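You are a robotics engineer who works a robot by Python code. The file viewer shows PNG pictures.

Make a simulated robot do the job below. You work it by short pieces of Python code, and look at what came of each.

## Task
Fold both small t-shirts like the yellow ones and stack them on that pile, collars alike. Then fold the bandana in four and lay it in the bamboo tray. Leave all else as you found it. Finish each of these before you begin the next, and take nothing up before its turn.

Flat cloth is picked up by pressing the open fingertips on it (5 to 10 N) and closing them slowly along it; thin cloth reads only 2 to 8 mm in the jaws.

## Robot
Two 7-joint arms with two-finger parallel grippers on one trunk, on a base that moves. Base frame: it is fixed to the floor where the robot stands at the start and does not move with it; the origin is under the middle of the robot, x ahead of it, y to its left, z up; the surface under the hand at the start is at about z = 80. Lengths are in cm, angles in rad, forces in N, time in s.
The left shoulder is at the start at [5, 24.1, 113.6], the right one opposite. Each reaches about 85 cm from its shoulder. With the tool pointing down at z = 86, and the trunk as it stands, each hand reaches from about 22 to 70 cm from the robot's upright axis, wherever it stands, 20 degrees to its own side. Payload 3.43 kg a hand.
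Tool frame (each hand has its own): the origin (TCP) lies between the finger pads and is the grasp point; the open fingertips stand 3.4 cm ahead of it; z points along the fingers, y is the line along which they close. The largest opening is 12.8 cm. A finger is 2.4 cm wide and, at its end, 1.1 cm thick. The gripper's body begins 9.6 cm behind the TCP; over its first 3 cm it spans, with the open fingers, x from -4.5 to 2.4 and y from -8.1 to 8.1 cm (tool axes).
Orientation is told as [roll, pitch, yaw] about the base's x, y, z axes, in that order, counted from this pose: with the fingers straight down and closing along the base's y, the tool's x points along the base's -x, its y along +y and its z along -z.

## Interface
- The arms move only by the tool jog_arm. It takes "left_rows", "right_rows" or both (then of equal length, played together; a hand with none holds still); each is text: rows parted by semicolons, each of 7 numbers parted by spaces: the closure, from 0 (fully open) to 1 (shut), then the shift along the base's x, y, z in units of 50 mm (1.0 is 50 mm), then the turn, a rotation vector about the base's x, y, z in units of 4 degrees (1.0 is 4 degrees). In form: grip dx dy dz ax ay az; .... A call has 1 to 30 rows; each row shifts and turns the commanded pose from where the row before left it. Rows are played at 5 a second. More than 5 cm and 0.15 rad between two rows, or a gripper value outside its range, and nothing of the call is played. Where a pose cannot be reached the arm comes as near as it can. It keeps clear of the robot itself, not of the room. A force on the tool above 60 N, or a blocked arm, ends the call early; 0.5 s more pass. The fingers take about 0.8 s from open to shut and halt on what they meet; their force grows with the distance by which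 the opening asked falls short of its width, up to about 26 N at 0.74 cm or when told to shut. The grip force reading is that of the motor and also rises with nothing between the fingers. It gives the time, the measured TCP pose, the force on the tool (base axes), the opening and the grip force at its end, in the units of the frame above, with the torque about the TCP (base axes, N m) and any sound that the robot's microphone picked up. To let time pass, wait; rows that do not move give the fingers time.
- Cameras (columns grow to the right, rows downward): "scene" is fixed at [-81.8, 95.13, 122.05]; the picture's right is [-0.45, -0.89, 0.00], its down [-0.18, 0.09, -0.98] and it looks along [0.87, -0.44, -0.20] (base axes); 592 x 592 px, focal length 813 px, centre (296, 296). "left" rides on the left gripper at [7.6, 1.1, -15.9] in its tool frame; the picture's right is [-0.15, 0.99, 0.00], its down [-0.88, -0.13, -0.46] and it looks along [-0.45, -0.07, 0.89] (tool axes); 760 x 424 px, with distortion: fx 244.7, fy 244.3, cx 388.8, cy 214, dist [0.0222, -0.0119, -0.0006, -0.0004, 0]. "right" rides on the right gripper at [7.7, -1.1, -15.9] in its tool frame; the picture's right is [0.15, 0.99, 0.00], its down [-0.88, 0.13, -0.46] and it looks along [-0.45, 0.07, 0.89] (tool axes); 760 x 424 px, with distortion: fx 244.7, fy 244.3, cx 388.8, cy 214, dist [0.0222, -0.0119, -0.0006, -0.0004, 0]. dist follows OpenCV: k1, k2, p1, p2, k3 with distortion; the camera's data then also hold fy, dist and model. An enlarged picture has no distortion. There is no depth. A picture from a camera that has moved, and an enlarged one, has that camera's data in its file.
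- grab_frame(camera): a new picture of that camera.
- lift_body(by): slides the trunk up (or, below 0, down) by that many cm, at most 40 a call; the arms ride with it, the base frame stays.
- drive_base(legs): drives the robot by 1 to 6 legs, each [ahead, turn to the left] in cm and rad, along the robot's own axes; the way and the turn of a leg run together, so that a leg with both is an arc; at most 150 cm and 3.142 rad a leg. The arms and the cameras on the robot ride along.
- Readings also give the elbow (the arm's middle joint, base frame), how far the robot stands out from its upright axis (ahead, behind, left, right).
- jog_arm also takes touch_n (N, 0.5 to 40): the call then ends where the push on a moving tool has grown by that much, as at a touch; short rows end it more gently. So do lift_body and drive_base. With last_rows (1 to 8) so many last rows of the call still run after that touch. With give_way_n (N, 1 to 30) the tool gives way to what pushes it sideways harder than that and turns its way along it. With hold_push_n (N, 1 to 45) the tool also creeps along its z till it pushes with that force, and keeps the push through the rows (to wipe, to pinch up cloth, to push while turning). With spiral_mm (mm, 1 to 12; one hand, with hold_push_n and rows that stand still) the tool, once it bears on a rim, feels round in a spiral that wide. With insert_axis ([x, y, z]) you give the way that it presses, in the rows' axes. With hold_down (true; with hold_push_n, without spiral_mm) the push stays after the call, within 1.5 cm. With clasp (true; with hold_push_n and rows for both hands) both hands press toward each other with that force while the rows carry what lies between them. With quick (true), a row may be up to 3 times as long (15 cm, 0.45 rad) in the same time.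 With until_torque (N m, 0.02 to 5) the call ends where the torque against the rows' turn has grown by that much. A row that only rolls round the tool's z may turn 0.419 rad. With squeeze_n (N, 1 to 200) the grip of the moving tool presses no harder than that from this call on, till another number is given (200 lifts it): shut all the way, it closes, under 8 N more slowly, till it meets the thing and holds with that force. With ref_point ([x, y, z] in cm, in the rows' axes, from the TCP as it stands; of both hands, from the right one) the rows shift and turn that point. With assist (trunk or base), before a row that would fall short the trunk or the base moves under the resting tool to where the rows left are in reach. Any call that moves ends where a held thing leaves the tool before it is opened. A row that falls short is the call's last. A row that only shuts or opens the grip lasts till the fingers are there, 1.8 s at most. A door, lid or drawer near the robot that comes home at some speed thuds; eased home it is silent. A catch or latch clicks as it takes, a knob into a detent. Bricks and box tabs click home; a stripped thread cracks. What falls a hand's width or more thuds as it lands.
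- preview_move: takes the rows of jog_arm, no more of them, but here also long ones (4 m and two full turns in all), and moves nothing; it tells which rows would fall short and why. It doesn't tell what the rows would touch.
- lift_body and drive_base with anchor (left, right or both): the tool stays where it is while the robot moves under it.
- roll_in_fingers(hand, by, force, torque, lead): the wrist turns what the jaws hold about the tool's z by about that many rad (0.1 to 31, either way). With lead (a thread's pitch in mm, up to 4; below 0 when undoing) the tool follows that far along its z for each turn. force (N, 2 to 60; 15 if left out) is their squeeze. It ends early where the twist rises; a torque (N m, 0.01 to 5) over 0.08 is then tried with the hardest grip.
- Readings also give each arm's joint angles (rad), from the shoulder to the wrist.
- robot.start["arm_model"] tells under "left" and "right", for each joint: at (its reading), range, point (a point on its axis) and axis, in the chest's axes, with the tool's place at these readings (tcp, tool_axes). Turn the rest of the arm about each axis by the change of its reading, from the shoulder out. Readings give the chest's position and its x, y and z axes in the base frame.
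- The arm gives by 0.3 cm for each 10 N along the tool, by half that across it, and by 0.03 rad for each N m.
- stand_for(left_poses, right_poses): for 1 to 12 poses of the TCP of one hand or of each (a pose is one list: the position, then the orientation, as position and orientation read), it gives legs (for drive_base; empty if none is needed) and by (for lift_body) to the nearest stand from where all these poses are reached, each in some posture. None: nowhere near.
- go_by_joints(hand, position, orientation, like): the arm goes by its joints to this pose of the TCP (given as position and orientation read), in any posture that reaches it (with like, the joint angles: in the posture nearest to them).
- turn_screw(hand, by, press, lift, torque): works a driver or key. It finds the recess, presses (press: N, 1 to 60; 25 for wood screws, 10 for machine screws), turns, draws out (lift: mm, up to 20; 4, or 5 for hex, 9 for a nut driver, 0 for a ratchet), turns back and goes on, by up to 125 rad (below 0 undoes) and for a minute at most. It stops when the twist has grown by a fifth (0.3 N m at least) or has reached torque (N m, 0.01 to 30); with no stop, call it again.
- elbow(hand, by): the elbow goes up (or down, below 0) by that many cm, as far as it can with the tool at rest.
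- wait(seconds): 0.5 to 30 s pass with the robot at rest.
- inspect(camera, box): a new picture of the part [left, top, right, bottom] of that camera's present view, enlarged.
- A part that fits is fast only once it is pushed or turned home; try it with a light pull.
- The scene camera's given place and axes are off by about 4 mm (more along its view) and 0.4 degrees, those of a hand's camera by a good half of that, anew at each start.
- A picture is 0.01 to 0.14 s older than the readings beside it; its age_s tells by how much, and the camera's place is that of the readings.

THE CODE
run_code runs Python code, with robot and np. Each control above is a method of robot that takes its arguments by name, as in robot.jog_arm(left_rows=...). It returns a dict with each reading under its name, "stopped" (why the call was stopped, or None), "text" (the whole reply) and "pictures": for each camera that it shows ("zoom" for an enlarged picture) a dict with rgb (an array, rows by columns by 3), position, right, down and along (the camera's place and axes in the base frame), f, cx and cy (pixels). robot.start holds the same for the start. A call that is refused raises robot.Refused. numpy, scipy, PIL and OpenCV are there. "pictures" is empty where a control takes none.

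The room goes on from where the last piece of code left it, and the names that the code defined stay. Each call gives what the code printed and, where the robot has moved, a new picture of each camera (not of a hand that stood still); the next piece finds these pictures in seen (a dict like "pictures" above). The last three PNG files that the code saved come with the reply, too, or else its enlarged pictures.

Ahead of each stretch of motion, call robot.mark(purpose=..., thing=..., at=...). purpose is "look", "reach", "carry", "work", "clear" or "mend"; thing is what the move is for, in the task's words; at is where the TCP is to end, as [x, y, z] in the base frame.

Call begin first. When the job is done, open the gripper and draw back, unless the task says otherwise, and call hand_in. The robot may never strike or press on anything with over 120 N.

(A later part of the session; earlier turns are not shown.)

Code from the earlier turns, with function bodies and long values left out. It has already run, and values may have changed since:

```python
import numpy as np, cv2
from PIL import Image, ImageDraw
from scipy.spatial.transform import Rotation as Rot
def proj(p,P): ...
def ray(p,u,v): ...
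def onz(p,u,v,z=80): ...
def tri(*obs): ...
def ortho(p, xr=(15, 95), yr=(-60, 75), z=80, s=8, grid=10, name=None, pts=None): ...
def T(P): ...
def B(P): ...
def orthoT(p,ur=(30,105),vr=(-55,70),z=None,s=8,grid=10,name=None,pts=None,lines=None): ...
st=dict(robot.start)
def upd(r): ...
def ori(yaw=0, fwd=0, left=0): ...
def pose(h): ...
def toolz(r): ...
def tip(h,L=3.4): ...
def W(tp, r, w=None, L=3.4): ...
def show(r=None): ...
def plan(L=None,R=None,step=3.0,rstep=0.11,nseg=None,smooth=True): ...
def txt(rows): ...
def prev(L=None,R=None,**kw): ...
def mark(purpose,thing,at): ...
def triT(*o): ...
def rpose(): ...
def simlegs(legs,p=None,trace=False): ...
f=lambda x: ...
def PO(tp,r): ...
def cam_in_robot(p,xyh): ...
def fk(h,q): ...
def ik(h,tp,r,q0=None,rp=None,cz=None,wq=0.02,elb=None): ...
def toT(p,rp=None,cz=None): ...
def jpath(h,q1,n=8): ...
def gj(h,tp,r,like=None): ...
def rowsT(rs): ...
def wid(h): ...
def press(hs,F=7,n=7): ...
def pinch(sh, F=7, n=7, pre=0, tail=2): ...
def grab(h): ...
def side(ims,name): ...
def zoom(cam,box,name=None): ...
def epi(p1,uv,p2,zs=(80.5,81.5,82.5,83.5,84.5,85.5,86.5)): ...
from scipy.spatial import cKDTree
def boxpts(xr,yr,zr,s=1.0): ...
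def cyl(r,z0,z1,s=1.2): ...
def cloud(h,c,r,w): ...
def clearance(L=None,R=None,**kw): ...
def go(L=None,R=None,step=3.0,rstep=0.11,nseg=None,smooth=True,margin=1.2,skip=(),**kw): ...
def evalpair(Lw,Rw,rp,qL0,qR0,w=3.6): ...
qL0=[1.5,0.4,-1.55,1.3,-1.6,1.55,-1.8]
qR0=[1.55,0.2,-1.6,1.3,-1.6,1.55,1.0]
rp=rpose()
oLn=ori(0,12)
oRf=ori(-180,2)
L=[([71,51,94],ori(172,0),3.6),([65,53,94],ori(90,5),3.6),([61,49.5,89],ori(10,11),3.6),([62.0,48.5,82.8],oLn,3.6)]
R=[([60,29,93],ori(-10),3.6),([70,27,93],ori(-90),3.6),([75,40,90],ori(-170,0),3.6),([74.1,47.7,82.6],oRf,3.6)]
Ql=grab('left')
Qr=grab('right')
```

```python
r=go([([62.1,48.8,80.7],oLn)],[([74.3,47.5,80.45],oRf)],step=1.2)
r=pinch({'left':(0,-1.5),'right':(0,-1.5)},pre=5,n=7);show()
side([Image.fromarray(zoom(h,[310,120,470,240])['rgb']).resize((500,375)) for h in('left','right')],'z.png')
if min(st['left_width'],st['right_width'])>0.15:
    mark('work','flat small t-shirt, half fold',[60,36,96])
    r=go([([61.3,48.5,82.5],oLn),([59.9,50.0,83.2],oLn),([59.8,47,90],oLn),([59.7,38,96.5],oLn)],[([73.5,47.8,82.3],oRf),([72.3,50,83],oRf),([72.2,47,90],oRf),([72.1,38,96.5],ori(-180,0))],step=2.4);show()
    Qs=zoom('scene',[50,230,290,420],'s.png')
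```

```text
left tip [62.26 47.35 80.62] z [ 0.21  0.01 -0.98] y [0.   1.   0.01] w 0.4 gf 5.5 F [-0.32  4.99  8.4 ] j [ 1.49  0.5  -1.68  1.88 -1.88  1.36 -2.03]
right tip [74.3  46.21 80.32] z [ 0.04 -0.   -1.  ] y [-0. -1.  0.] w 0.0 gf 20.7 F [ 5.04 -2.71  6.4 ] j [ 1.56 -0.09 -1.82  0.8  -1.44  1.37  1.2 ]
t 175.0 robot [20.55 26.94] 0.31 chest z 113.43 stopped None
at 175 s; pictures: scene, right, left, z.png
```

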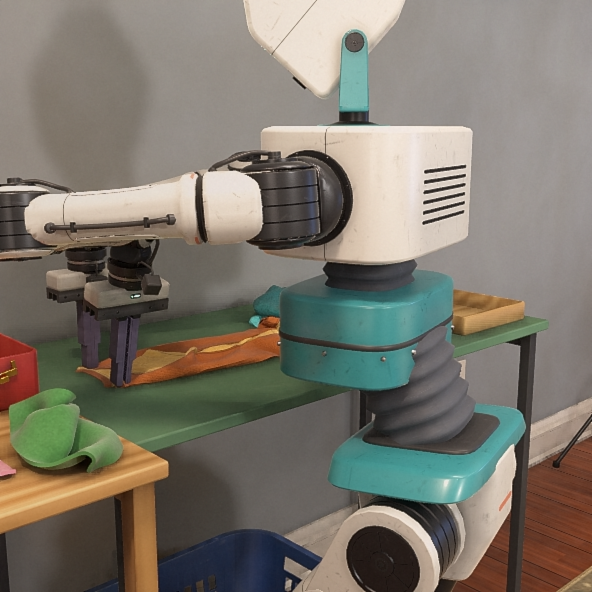

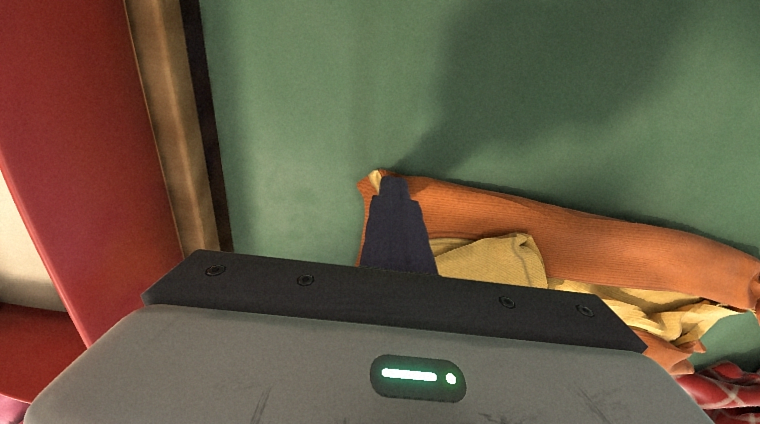

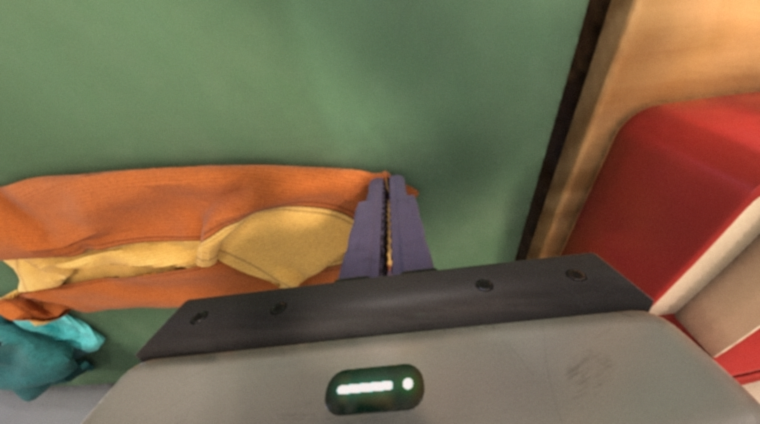

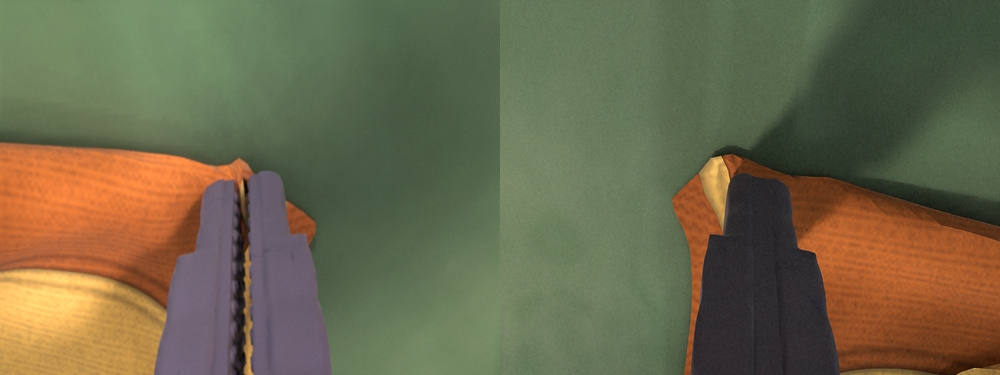

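```python
mark('mend','flat small t-shirt, far shoulder corner',[74.2,45.8,80.3])
oRf2=ori(-180,2,-5)
r=go(R=[([74.2,46.8,82.0],oRf,0),([74.2,47.3,82.2],oRf2,4.0),([74.2,47.3,80.9],oRf2,4.0)],nseg=[1,3,2],step=1.5);show()
r=pinch({'right':(0,-1.5)},F=8,pre=5,n=7);show()
side([Image.fromarray(zoom(h,[310,120,470,240])['rgb']).resize((500,375)) for h in('left','right')],'z.png')
```

```text
clearance {'arms': (1.6, 6)}
left tip [62.27 47.33 80.62] z [ 0.21  0.01 -0.98] y [0.   1.   0.01] w 0.4 gf 5.3 F [0.11 4.34 8.2 ] j [ 1.49  0.5  -1.68  1.88 -1.88  1.36 -2.03]
right tip [74.14 47.08 80.52] z [ 0.04 -0.09 -1.  ] y [ 0.   -1.    0.09] w 4.01 gf 0.1 F [ 4.46 -4.    0.4 ] j [ 1.53 -0.26 -1.84  0.53 -1.43  1.47  1.1 ]
t 177.1 robot [20.54 26.93] 0.31 chest z 113.43 stopped None
left tip [62.26 47.32 80.62] z [ 0.21  0.   -0.98] y [0. 1. 0.] w 0.4 gf 5.5 F [0.71 2.81 7.2 ] j [ 1.49  0.5  -1.68  1.88 -1.88  1.36 -2.03]
right tip [74.23 45.66 80.27] z [ 0.04 -0.09 -1.  ] y [ 0.   -1.    0.09] w 0.78 gf 6.9 F [ 4.76 -1.17  8.9 ] j [ 1.55 -0.18 -1.85  0.66 -1.44  1.45  1.15]
t 180.1 robot [20.54 26.93] 0.31 chest z 113.43 stopped None
at 180 s; pictures: scene, right, z.png
```

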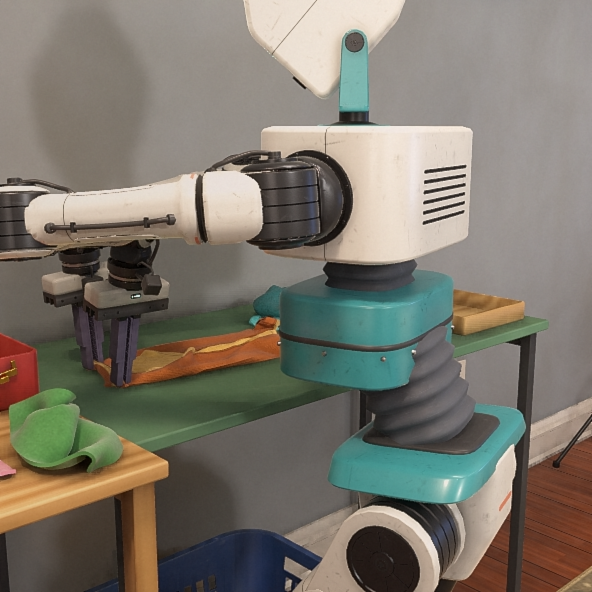

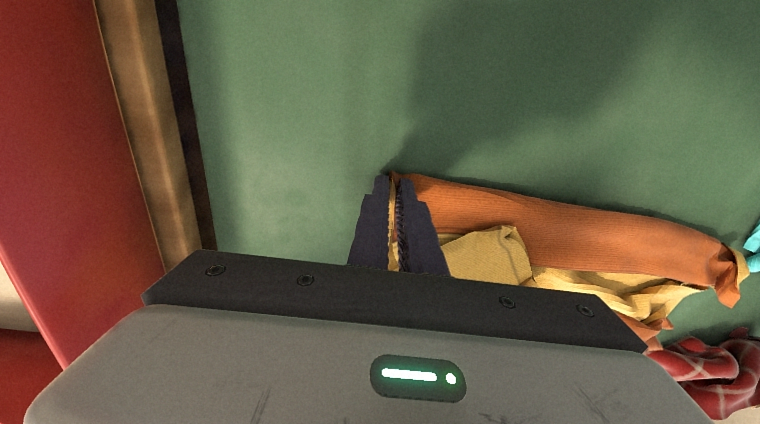

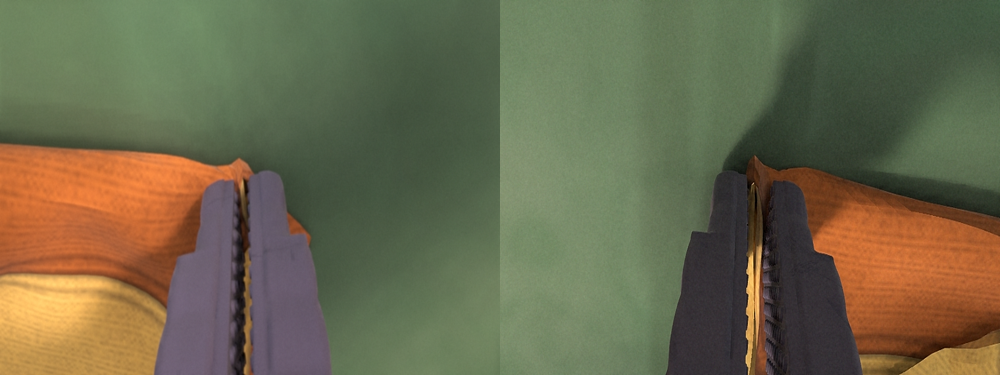

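```python
mark('work','flat small t-shirt, half fold',[60,33,97])
Lw=[([61.3,48.5,82.6],oLn),([60.2,50.0,83.4],oLn),([60.0,46.5,90.5],oLn),([59.9,39,96.3],oLn),([59.8,33,97.5],oLn)]
Rw=[([73.3,47.6,82.3],oRf),([72.4,49.7,83.2],ori(-180,4)),([72.2,46.3,90.3],oRf),([72.1,38.8,96.1],ori(-180,0)),([72.0,32.8,97.3],ori(-180,0))]
r=go(Lw,Rw,step=2.4);show()
Qs=zoom('scene',[50,230,290,420],'s.png')
```

```text
clearance {'arms': (3.4, 3)}
left tip [59.77 32.95 97.02] z [ 0.21  0.   -0.98] y [-0.  1.  0.] w 0.34 gf 4.3 F [0.61 1.38 0.1 ] j [ 1.78  0.1  -1.45  1.77 -1.54  1.62 -1.77]
right tip [72.   32.63 96.69] z [-0.  0. -1.] y [ 0. -1. -0.] w 0.42 gf 26.3 F [ 5.54 -4.94 -0.3 ] j [ 1.87  0.41 -1.68  1.44 -1.3   1.62  1.32]
t 183.6 robot [20.54 26.93] 0.31 chest z 113.43 stopped None
at 184 s; pictures: scene, right, left, s.png
```

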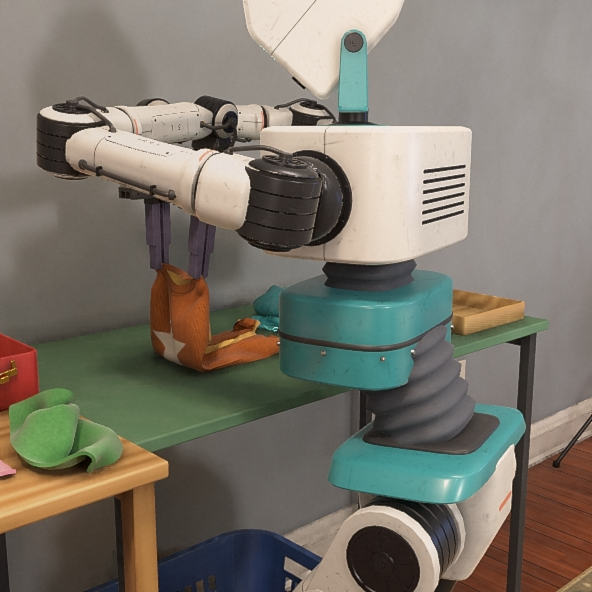

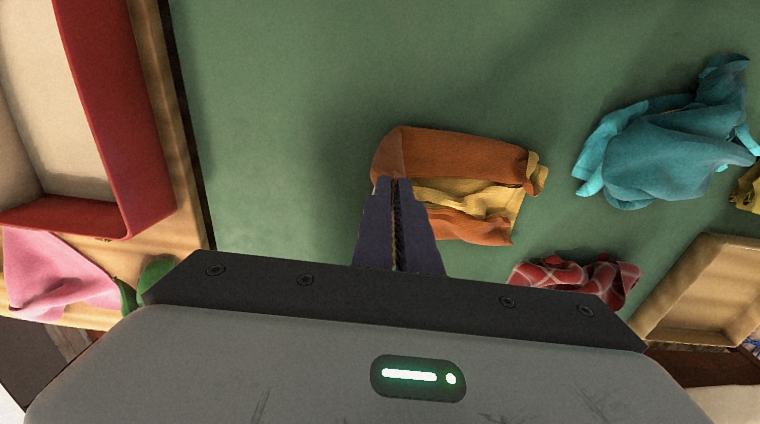

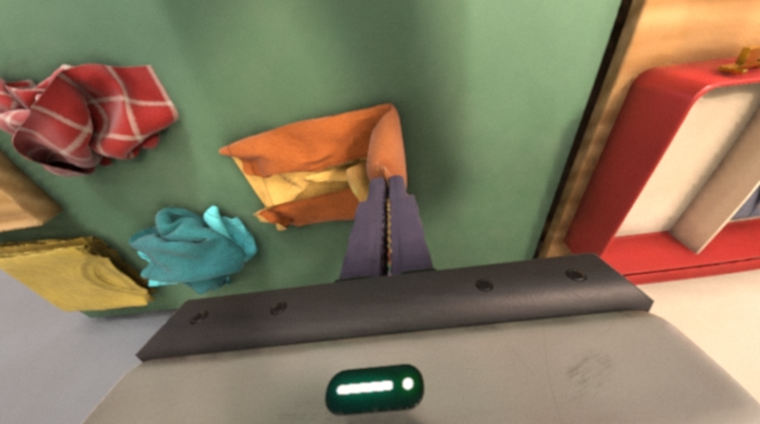

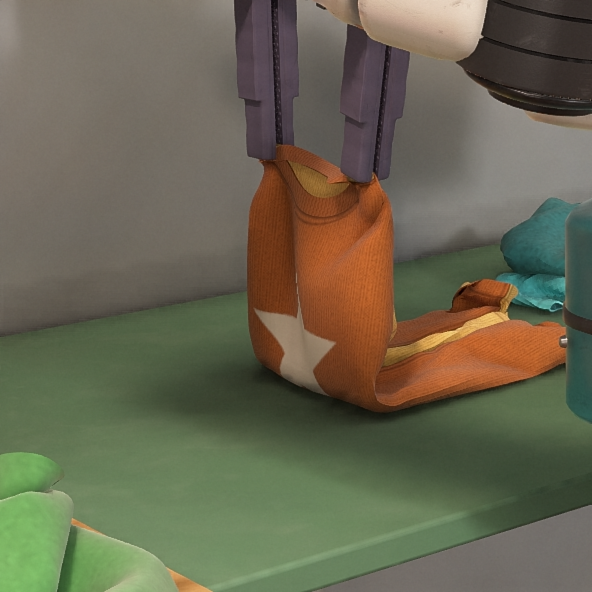

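```python
mark('work','flat small t-shirt, half fold',[59.8,33,97])
r=upd(robot.drive_base(legs=[[0.0,-0.29]],anchor='both'));show()
Ql=grab('left');Qr=grab('right')
side([orthoT(Ql,ur=(52,80),vr=(4,36),z=81,s=15,grid=5),orthoT(Qr,ur=(52,80),vr=(4,36),z=81,s=15,grid=5)],'o.png')
```

```text
left tip [59.77 32.87 97.  ] z [ 0.21 -0.   -0.98] y [ 0.  1. -0.] w 0.34 gf 4.2 F [ 0.98  0.13 -1.5 ] j [ 1.79  0.42 -1.46  2.03 -1.51  1.67 -1.56]
right tip [72.06 32.58 96.73] z [ 0.  0. -1.] y [-0.01 -1.   -0.  ] w 0.42 gf 25.8 F [ 2.31 -5.67 -1.3 ] j [ 1.83 -0.05 -1.64  1.   -1.31  1.64  1.08]
t 188.3 robot [20.9 26.8] 0.022 chest z 113.48 stopped None
at 189 s; pictures: scene, o.png
```

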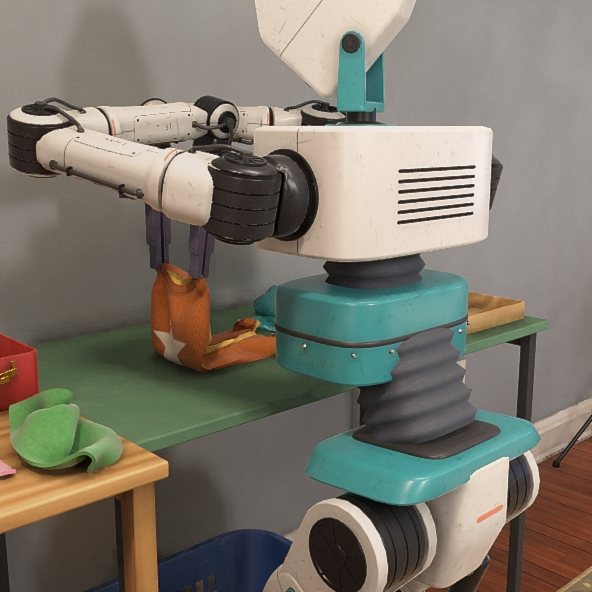

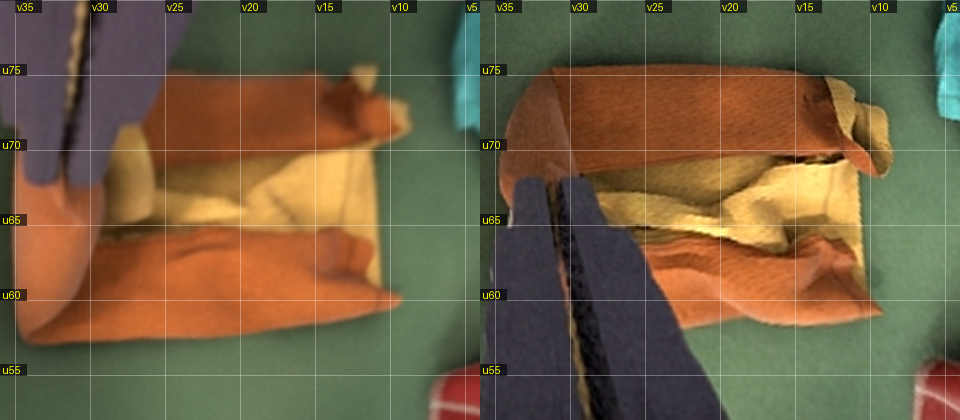

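```python
Lw=[([59.9,24,94.8],ori(0,13,0)),([60.3,17,89.5],ori(0,14,3)),([60.5,13.4,83.6],ori(0,14,6))]
Rw=[([72.5,23.8,94.6],ori(-180,-2,4)),([73.0,16.8,89.3],ori(-180,-5,9)),([73.3,13.3,83.6],ori(-180,-6,12))]
mark('work','flat small t-shirt, half fold',Lw[-1][0])
r=go(Lw,Rw,step=2.4);show()
Ql=grab('left');Qr=grab('right')
side([orthoT(Ql,ur=(52,80),vr=(4,36),z=82,s=15,grid=5),orthoT(Qr,ur=(52,80),vr=(4,36),z=82,s=15,grid=5)],'o.png')
Qs=zoom('scene',[120,260,300,400],'s.png')
```

```text
clearance {'arms': (3.2, 0)}
left tip [60.53 13.39 83.67] z [ 0.24  0.11 -0.96] y [-0.01  0.99  0.11] w 0.36 gf 4.2 F [0.31 1.78 0.1 ] j [ 1.56 -0.31 -1.69  1.36 -1.79  1.59 -1.48]
right tip [73.3  13.27 83.64] z [-0.1   0.21 -0.97] y [-0.01 -0.98 -0.21] w 0.42 gf 26.2 F [ 1.91 -5.24 -0.9 ] j [ 1.55  0.59 -1.66  1.35 -1.35  1.4   0.75]
t 191.7 robot [20.9 26.8] 0.022 chest z 113.64 stopped None
at 192 s; pictures: scene, right, left, o.png, s.png
```

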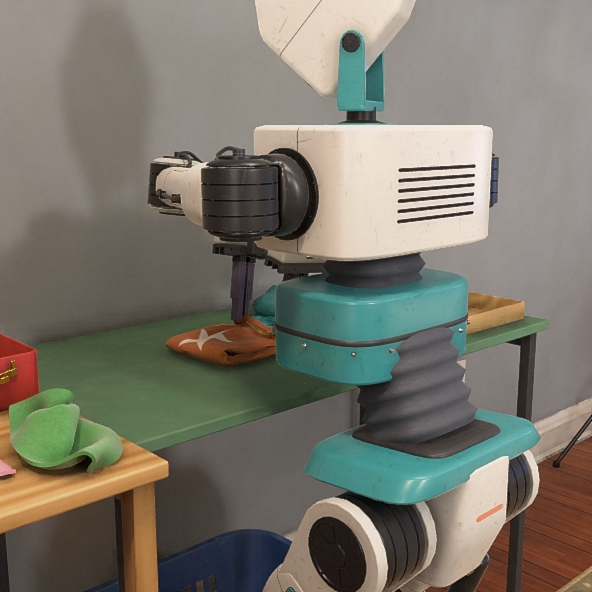

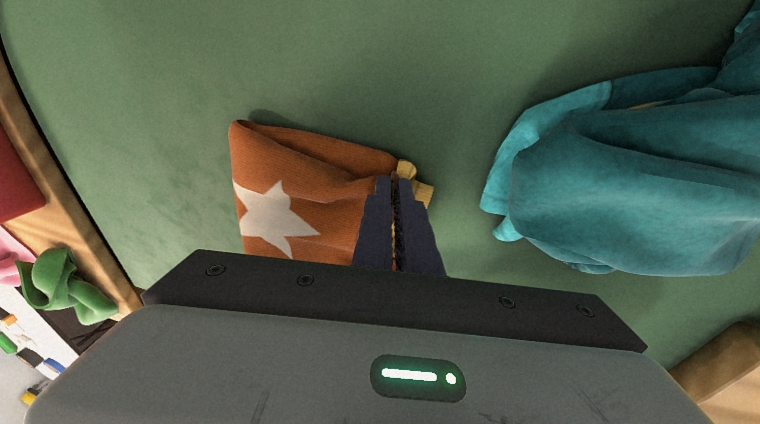

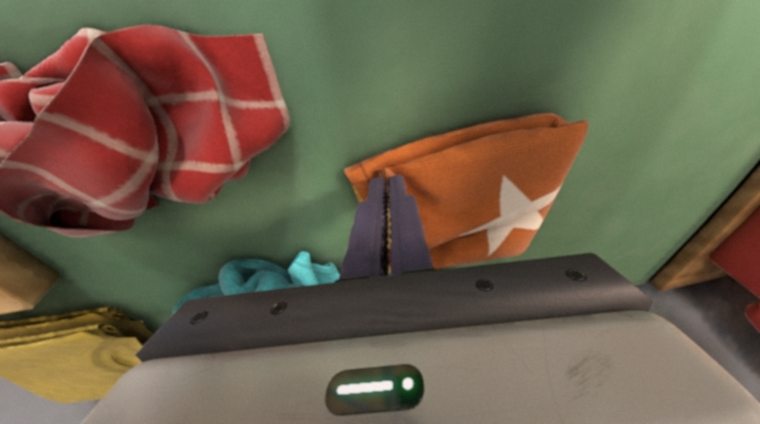

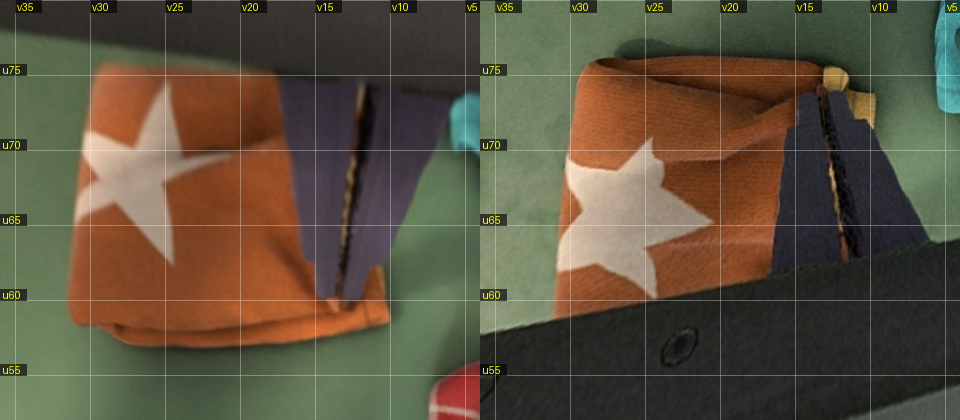

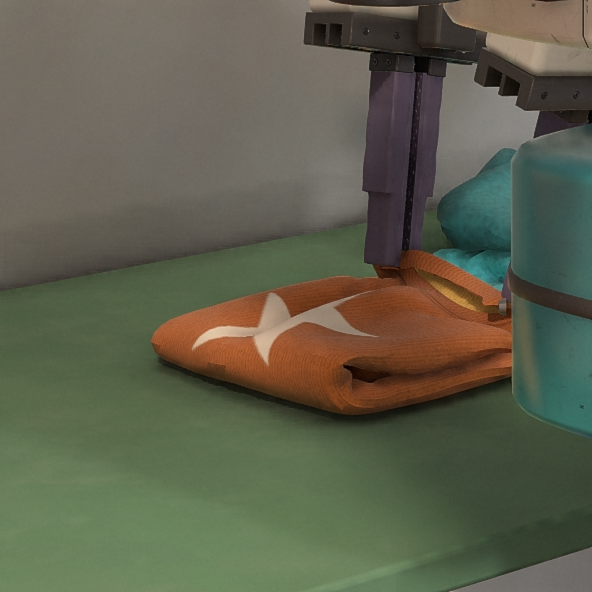

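```python
Lw=[([59.7,13.2,82.4],None,0),([59.7,12.5,82.6],None,2.2),([59.7,10.6,82.9],ori(0,12,0),2.2),([58,13,90],ori(0,10),5),([55,30,96],ori(0,8),11)]
Rw=[([74.0,13.0,82.6],None,0),([74.0,12.3,82.8],None,2.2),([74.0,10.2,83.1],ori(-180,-6,8),2.2),([74.5,10,91],ori(-180,-5,0),4),([74,2,99],ori(-180,0),6)]
mark('clear','flat small t-shirt, half fold',Lw[-1][0])
r=go(Lw,Rw,nseg=[2,3,2,0,0]);show()
Ql=zoom('left',[220,120,480,280],'l.png');Qr=grab('right')
side([orthoT(Ql,ur=(52,80),vr=(4,36),z=82.5,s=15,grid=5),orthoT(Qr,ur=(52,80),vr=(4,36),z=82.5,s=15,grid=5)],'o.png')
Qs=zoom('scene',[150,290,290,390],'s.png')
```

```text
Traceback (most recent call last):
  File "code74", line 5, in <module>
    r=go(Lw,Rw,nseg=[2,3,2,0,0]);show()
  File "code60", line 45, in go
    return _go(L,R,step,rstep,nseg,smooth,**kw)
  File "code25", line 10, in go
    if 'every row is in reach' not in t: raise RuntimeError('NOT MOVED (%d rows): '%n+t)
                                         ^^^^^^^^^^^^^^^^^^^^^^^^^^^^^^^^^^^^^^^^^^^^^^^
RuntimeError: NOT MOVED (17 rows): left hand would fall short: row 2, 5 (row 2: the arm would meet the robot's body; short by 0.5 cm and 0.0 rad; another posture of the arm reaches the last pose; with assist the robot looks for a place from which the rows are in reach)
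at 192 s; pictures: scene
```

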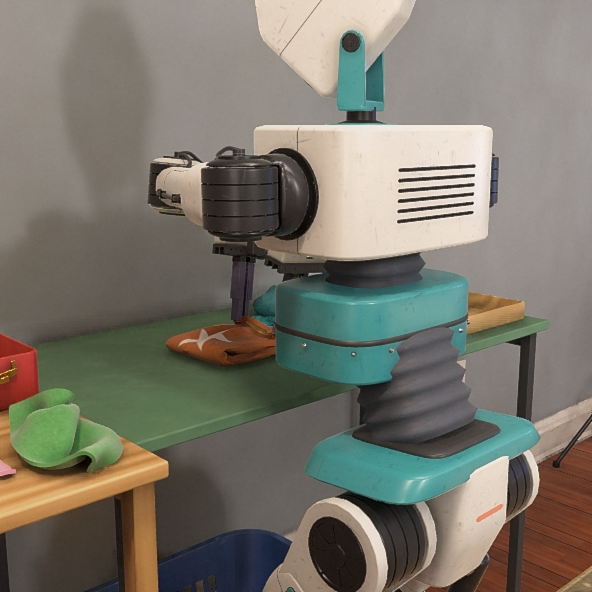

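```python
Lw=[([59.7,13.2,82.4],ori(0,14,2),0),([59.7,12.5,82.6],ori(0,14,0),2.2),([59.7,10.8,82.9],ori(0,14,-5),2.2),([58,13,90],ori(0,10,-3),5),([55,30,96],ori(0,8),11)]
r=go(Lw,Rw,nseg=[2,3,2,0,0]);show()
Ql=zoom('left',[220,120,480,280],'l.png');Qr=grab('right')
side([orthoT(Ql,ur=(52,80),vr=(4,36),z=82.5,s=15,grid=5),orthoT(Qr,ur=(52,80),vr=(4,36),z=82.5,s=15,grid=5)],'o.png')
Qs=zoom('scene',[150,290,290,390],'s.png')
```

```text
left tip [54.9  30.02 95.93] z [ 0.14 -0.01 -0.99] y [ 0.    1.   -0.01] w 10.94 gf 0.0 F [-0.9 -1.3 -0.6] j [ 1.71  0.32 -1.38  2.08 -1.49  1.73 -1.4 ]
right tip [73.97  2.04 98.91] z [-0.  0. -1.] y [-0. -1. -0.] w 5.96 gf 0.1 F [ 4.32 -5.21 -1.5 ] j [ 1.88  0.72 -1.66  1.39 -1.36  1.73  0.7 ]
t 195.9 robot [20.9 26.8] 0.02 chest z 113.57 stopped None
at 196 s; pictures: scene, right, left, l.png, o.png, s.png
```

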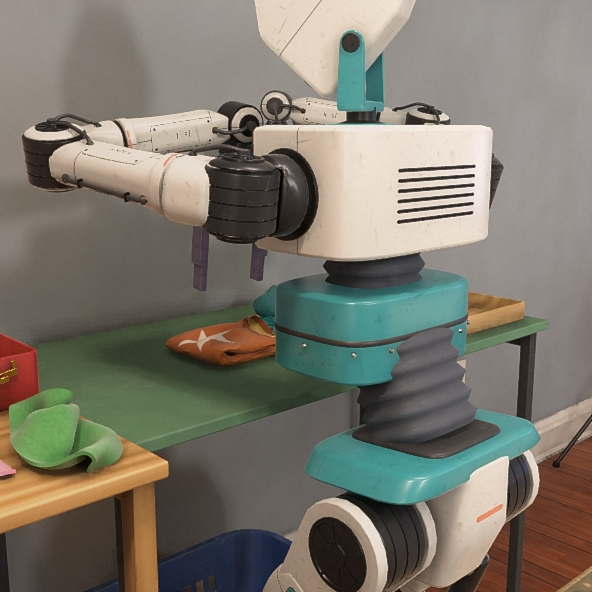

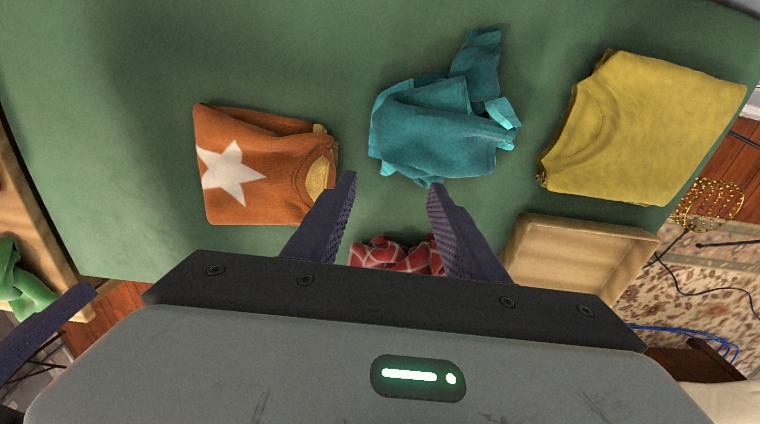

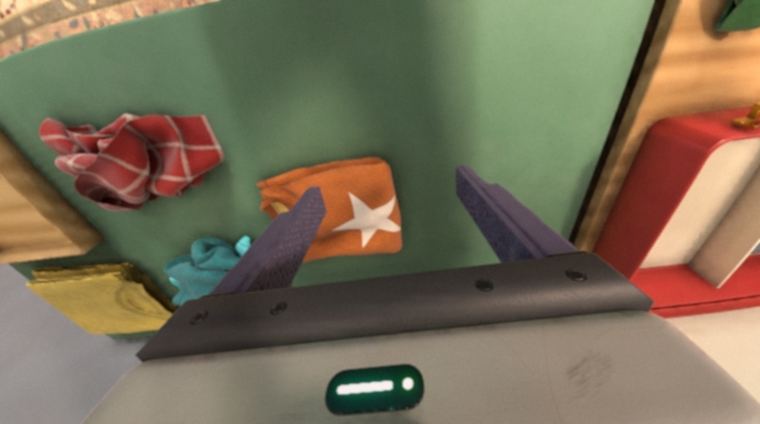

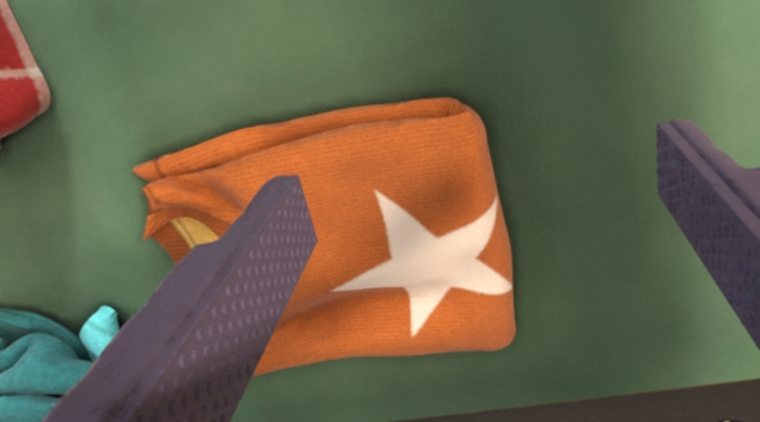

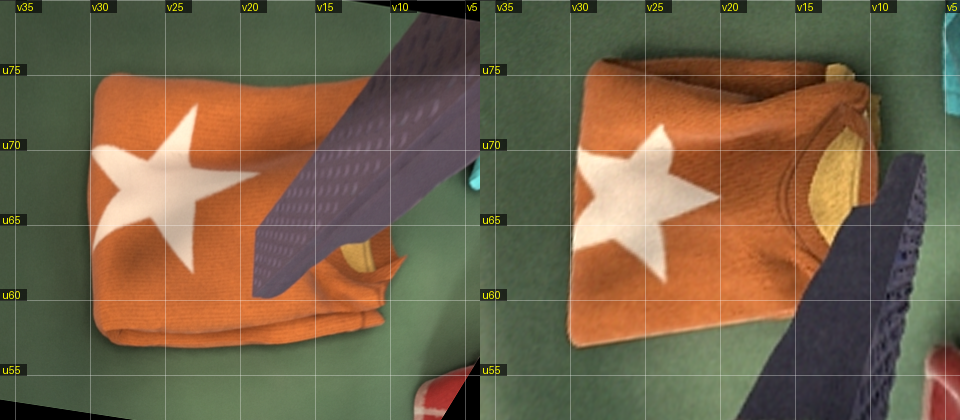

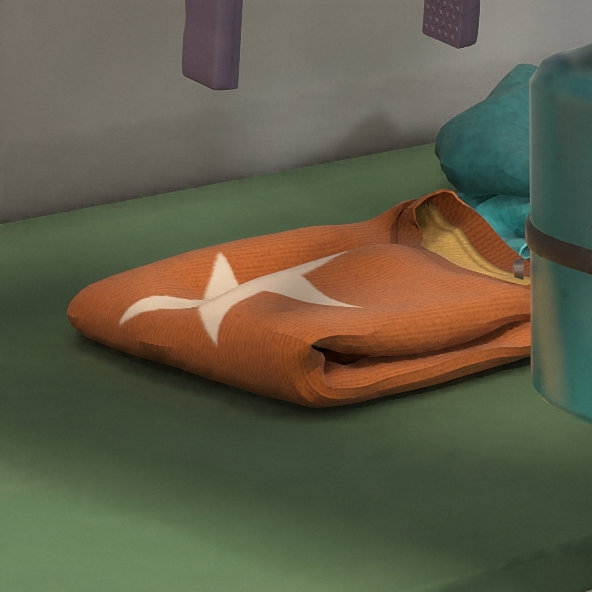

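```python
Q_top=dict(seen)
print('star tip',triT((Ql,333,290),(Qr,266,176)))
def quick(h,tp,r,rp,cz=113.5):
    sg=1 if h=='left' else -1
    Wr=np.array(tp)-27*toolz(r);S_=toT(np.array([5,sg*24.1,0]),rp,cz);d=Wr-S_;D=np.linalg.norm(d)
    az=np.degrees(np.arctan2(d[1],d[0])-rp[2])*sg;ha=np.degrees(np.arccos(min(D/61.2,1)))
    return D,az+ha   # want D<59, az+ha>-13
best=[]
for pair in('Lnear','Lfar'):
  for vr in range(-40,-9,2):
    for hd in range(-24,25,4):
        ur=22.5-abs(hd)*0.12;rp_=[ur,vr,np.radians(hd)]
        for lean in (0,10,20):
            m=99
            for v,z,k in((-39.5,103.5,1),(-31,98,1),(-22,86.5,1)):
                n_=([73.7,v,z],24);f_=([86.3,v,z],14)
                for h,(tp,tf) in zip(('left','right'),(n_,f_) if pair=='Lnear' else (f_,n_)):
                    D,a=quick(h,tp,ori(0,tf,-lean if h=='left' else lean),rp_);m=min(m,59-D,(a+13)/2)
            best.append((round(m,1),pair,vr,hd,lean))
for pair in('Lnear','Lfar'):
    for lean in(0,10,20):print(sorted([b for b in best if b[4]==lean and b[1]==pair],reverse=True)[:3])
orthoT(Q_top['right'],ur=(-40,100),vr=(-200,0),z=0,s=3,grid=20,name='f.png')
```

```text
star tip (array([67.47, 19.34, 83.73]), [0.05, 0.05])
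[(np.float64(-2.0), 'Lnear', -30, 4, 0), (np.float64(-2.0), 'Lnear', -32, 8, 0), (np.float64(-2.0), 'Lnear', -38, 16, 0)]
[(np.float64(1.7), 'Lnear', -26, 0, 10), (np.float64(1.5), 'Lnear', -32, 8, 10), (np.float64(1.5), 'Lnear', -34, 12, 10)]
[(np.float64(4.3), 'Lnear', -30, 8, 20), (np.float64(4.2), 'Lnear', -36, 16, 20), (np.float64(3.9), 'Lnear', -24, 0, 20)]
[(np.float64(-2.7), 'Lfar', -32, -8, 0), (np.float64(-3.3), 'Lfar', -38, 0, 0), (np.float64(-3.5), 'Lfar', -30, -12, 0)]
[(np.float64(0.8), 'Lfar', -30, -12, 10), (np.float64(0.6), 'Lfar', -36, -4, 10), (np.float64(0.5), 'Lfar', -32, -8, 10)]
[(np.float64(3.4), 'Lfar', -28, -16, 20), (np.float64(3.3), 'Lfar', -34, -8, 20), (np.float64(3.0), 'Lfar', -30, -12, 20)]
at 196 s; pictures: f.png
```

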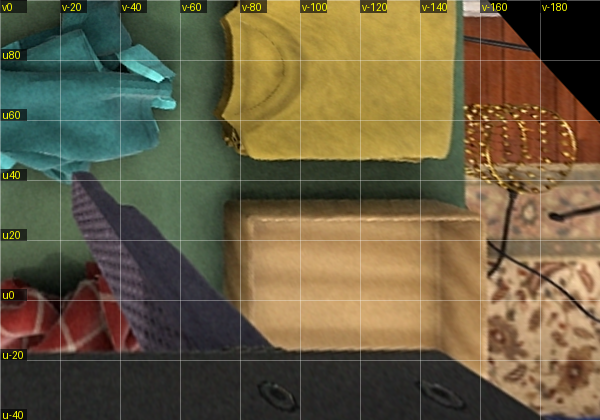

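```python
mark('work','folded small t-shirt, turn the collar to the left',[66.5,22.5,81.3])
r=go(L=[([62,24,92],ori(110),11),([66.6,20,85.5],ori(180),11),([66.6,20,82.2],ori(180),11)],rstep=0.145,step=2.5)
r=press(['left'],F=5,n=6);show()
Qs=zoom('scene',[150,270,300,390],'s0.png')
```

```text
clearance {'hands': (2.7, 17)}
left tip [66.67 19.93 81.57] z [-0.   -0.01 -1.  ] y [-0.   -1.    0.01] w 10.94 gf 0.0 F [-1.43 -4.58  2.9 ] j [ 1.51 -0.06 -1.65  1.24 -1.6   1.47  1.27]
right tip [73.98  2.03 98.91] z [-0.  0. -1.] y [-0. -1. -0.] w 5.96 gf 0.0 F [ 5.47 -5.55 -0.9 ] j [ 1.88  0.72 -1.66  1.39 -1.36  1.73  0.69]
t 203.0 robot [20.9 26.8] 0.02 chest z 113.57 stopped None
at 203 s; pictures: scene, left, s0.png
```

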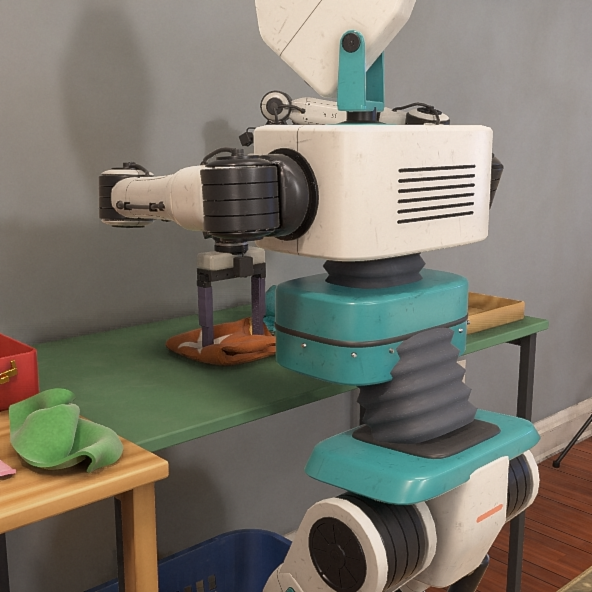

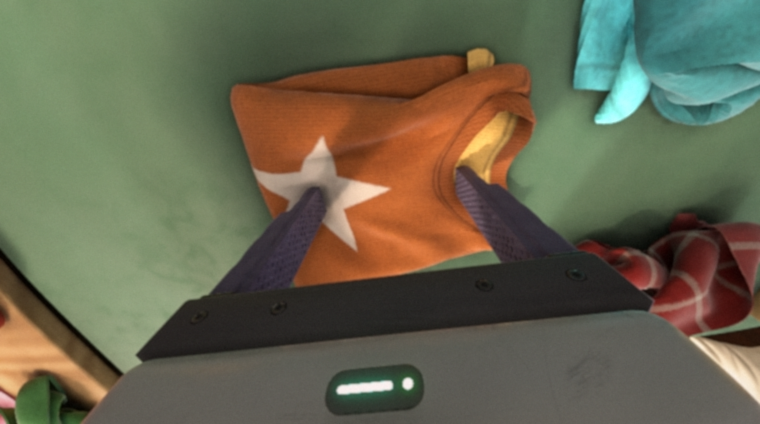

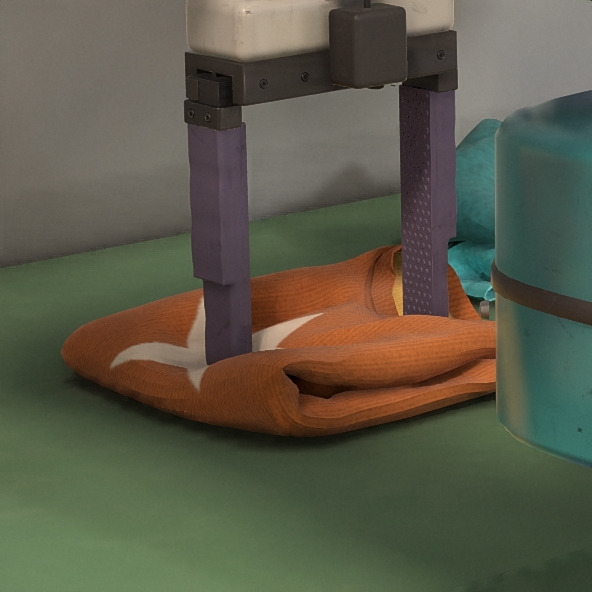

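```python
def tw(a): return Rot.from_euler('z',np.radians(a))*ori(180,0,3.5)
r=go(L=[([66.65,19.95,81.3],tw(0)),([66.6,20.7,81.3],tw(-45))],nseg=[3,0],rstep=0.12,hold_push_n=6);show()
Qs=zoom('scene',[150,270,300,390],'s0.png')
```

```text
clearance {'hands': (2.7, 2)}
left tip [66.57 20.63 81.  ] z [ 0.05  0.04 -1.  ] y [-0.7  -0.71 -0.06] w 10.94 gf 0.1 F [-0.84 -4.34  5.  ] j [ 1.52 -0.07 -1.7   1.27 -1.63  1.47  0.55]
right tip [73.97  2.03 98.91] z [-0.  0. -1.] y [-0. -1. -0.] w 5.96 gf 0.1 F [ 4.39 -5.33 -0.9 ] j [ 1.88  0.72 -1.66  1.39 -1.36  1.73  0.69]
t 205.8 robot [20.9 26.8] 0.02 chest z 113.57 stopped None
at 206 s; pictures: scene, left, s0.png
```

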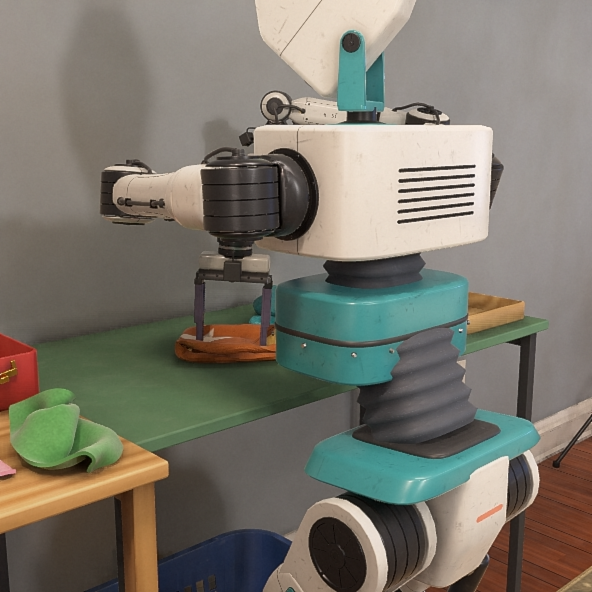

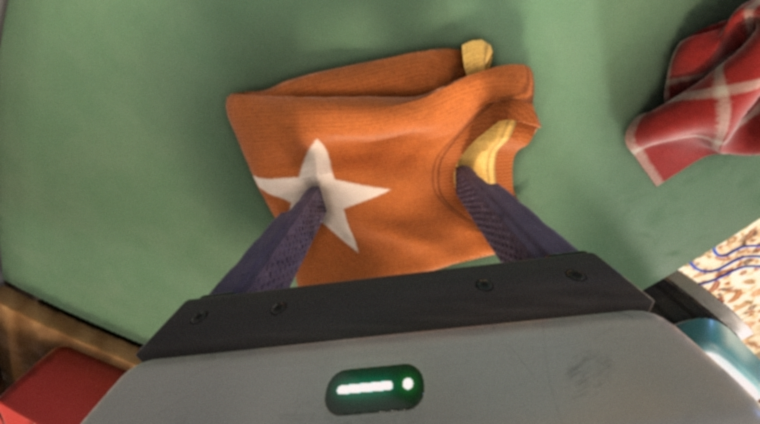

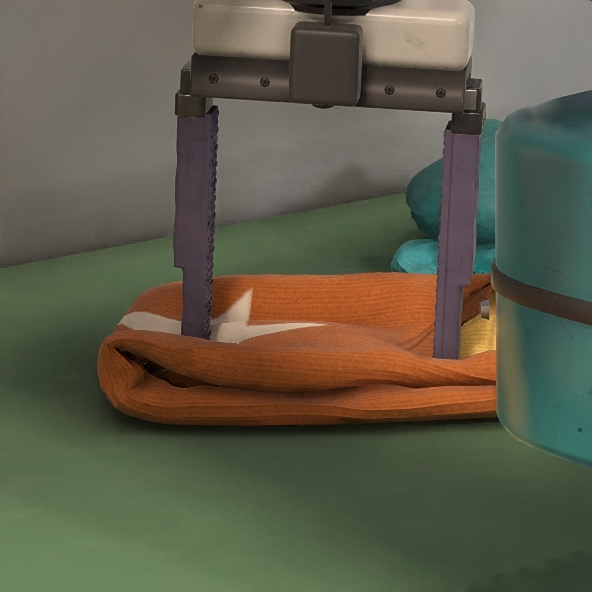

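```python
r=go(L=[([65.5,21.3,81.0],tw(-110)),([64.8,21.3,81.0],tw(-180))],rstep=0.14,hold_push_n=5);show()
mark('reach','folded small t-shirt, collar end',[58.5,30,90])
r=go(L=[([64.8,21.3,87],ori(0),11),([59,28,92],ori(0,10),6)],R=[([74,5,98],None,6),([72,16,96],ori(-180,0),6)]);show()
Ql=grab('left');Qr=grab('right')
side([orthoT(Ql,ur=(52,80),vr=(6,38),z=82,s=15,grid=5),orthoT(Qr,ur=(52,80),vr=(6,38),z=82,s=15,grid=5)],'o.png')
Qs=zoom('scene',[150,290,290,390],'s.png')
```

```text
left tip [64.77 21.3  80.99] z [-0.01 -0.06 -1.  ] y [ 0.    1.   -0.06] w 10.92 gf 0.0 F [-0.91 -0.26  4.4 ] j [ 1.52  0.05 -1.7   1.41 -1.58  1.38 -1.81]
right tip [73.96  2.03 98.93] z [-0.  0. -1.] y [-0. -1. -0.] w 5.96 gf 0.1 F [ 4.89 -5.38 -0.7 ] j [ 1.88  0.72 -1.66  1.39 -1.36  1.73  0.69]
t 209.9 robot [20.9 26.8] 0.02 chest z 113.57 stopped None
clearance {'hands': (3.4, 4), 'arms': (3.9, 3)}
left tip [59.02 28.08 91.77] z [ 0.18 -0.01 -0.98] y [ 0.    1.   -0.01] w 6.01 gf 0.1 F [-0.22  0.69 -1.2 ] j [ 1.77  0.28 -1.6   1.97 -1.57  1.53 -1.47]
right tip [71.96 15.98 96.01] z [ 0.   -0.01 -1.  ] y [-0.   -1.    0.01] w 5.96 gf 0.1 F [ 3.8  -7.35 -2.2 ] j [ 1.82  0.45 -1.64  1.44 -1.36  1.65  1.01]
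t 212.5 robot [20.9 26.8] 0.02 chest z 113.57 stopped None
at 212 s; pictures: scene, right, left, o.png, s.png
```

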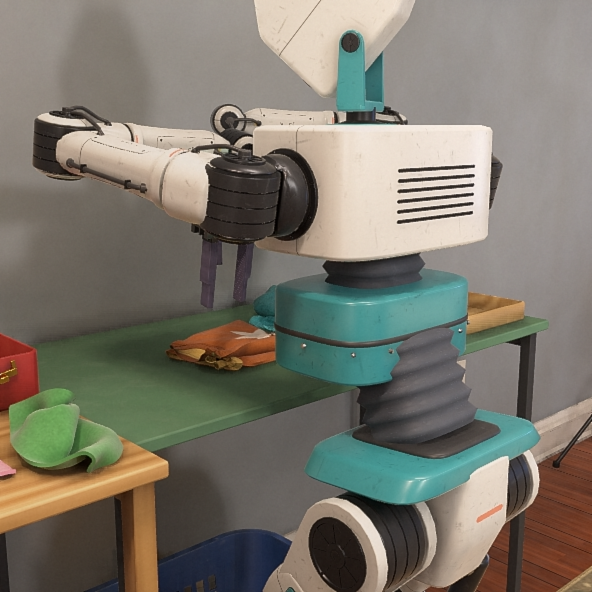

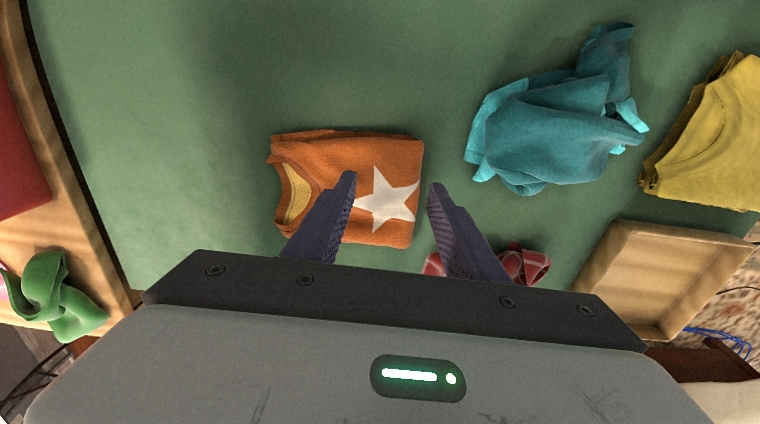

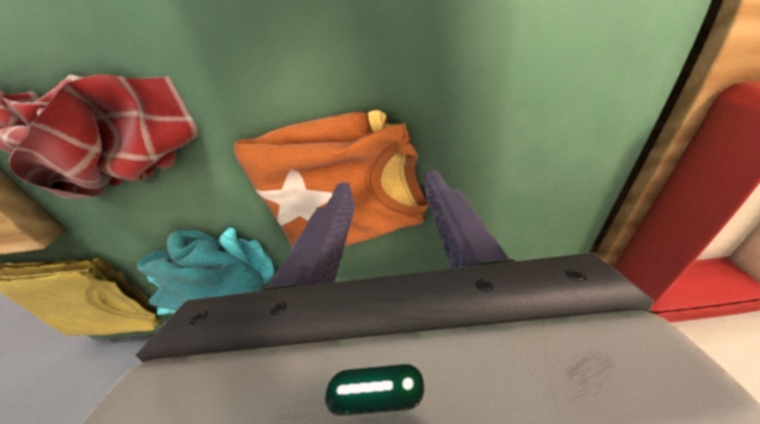

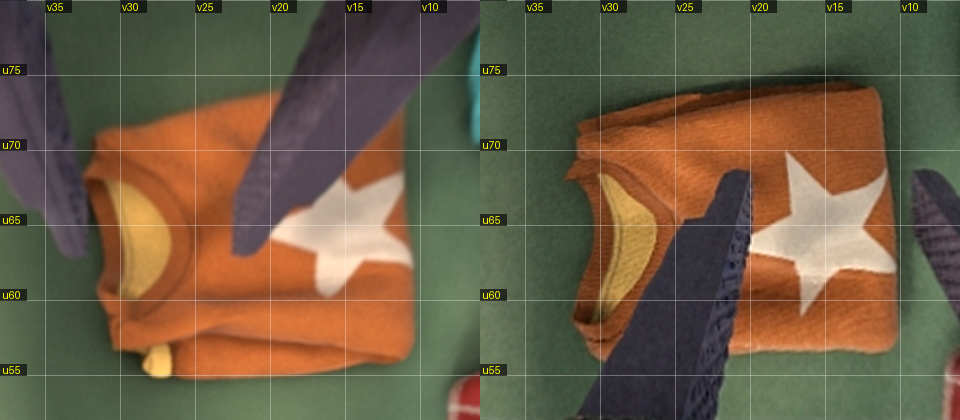

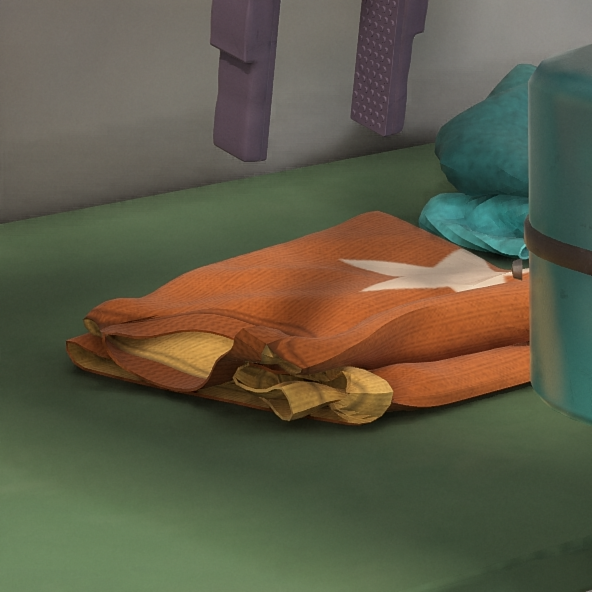

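```python
Qr2=zoom('right',[245,115,345,245],'r.png');Ql2=zoom('left',[350,95,450,235],'l.png')
print('near tip',triT((Qs,205,388),(Ql,417,156)))
for uv in[(68,347),(80,367),(180,396),(275,414),(360,424)]:print(uv,T(onz(Qs,*uv,80.4)))
print(T(onz(Qr,272,134,81)),T(onz(Qr,268,160,81.3)))
```

```text
near tip (array([61.23, 31.72, 81.41]), [0.34, 0.34])
(68, 347) [74.15 30.27 80.4 ]
(80, 367) [71.04 31.74 80.4 ]
(180, 396) [64.35 31.19 80.4 ]
(275, 414) [59.44 29.85 80.4 ]
(360, 424) [55.87 28.15 80.4 ]
[71.85 31.69 81.  ] [68.27 32.35 81.3 ]
at 212 s; pictures: r.png, l.png
```

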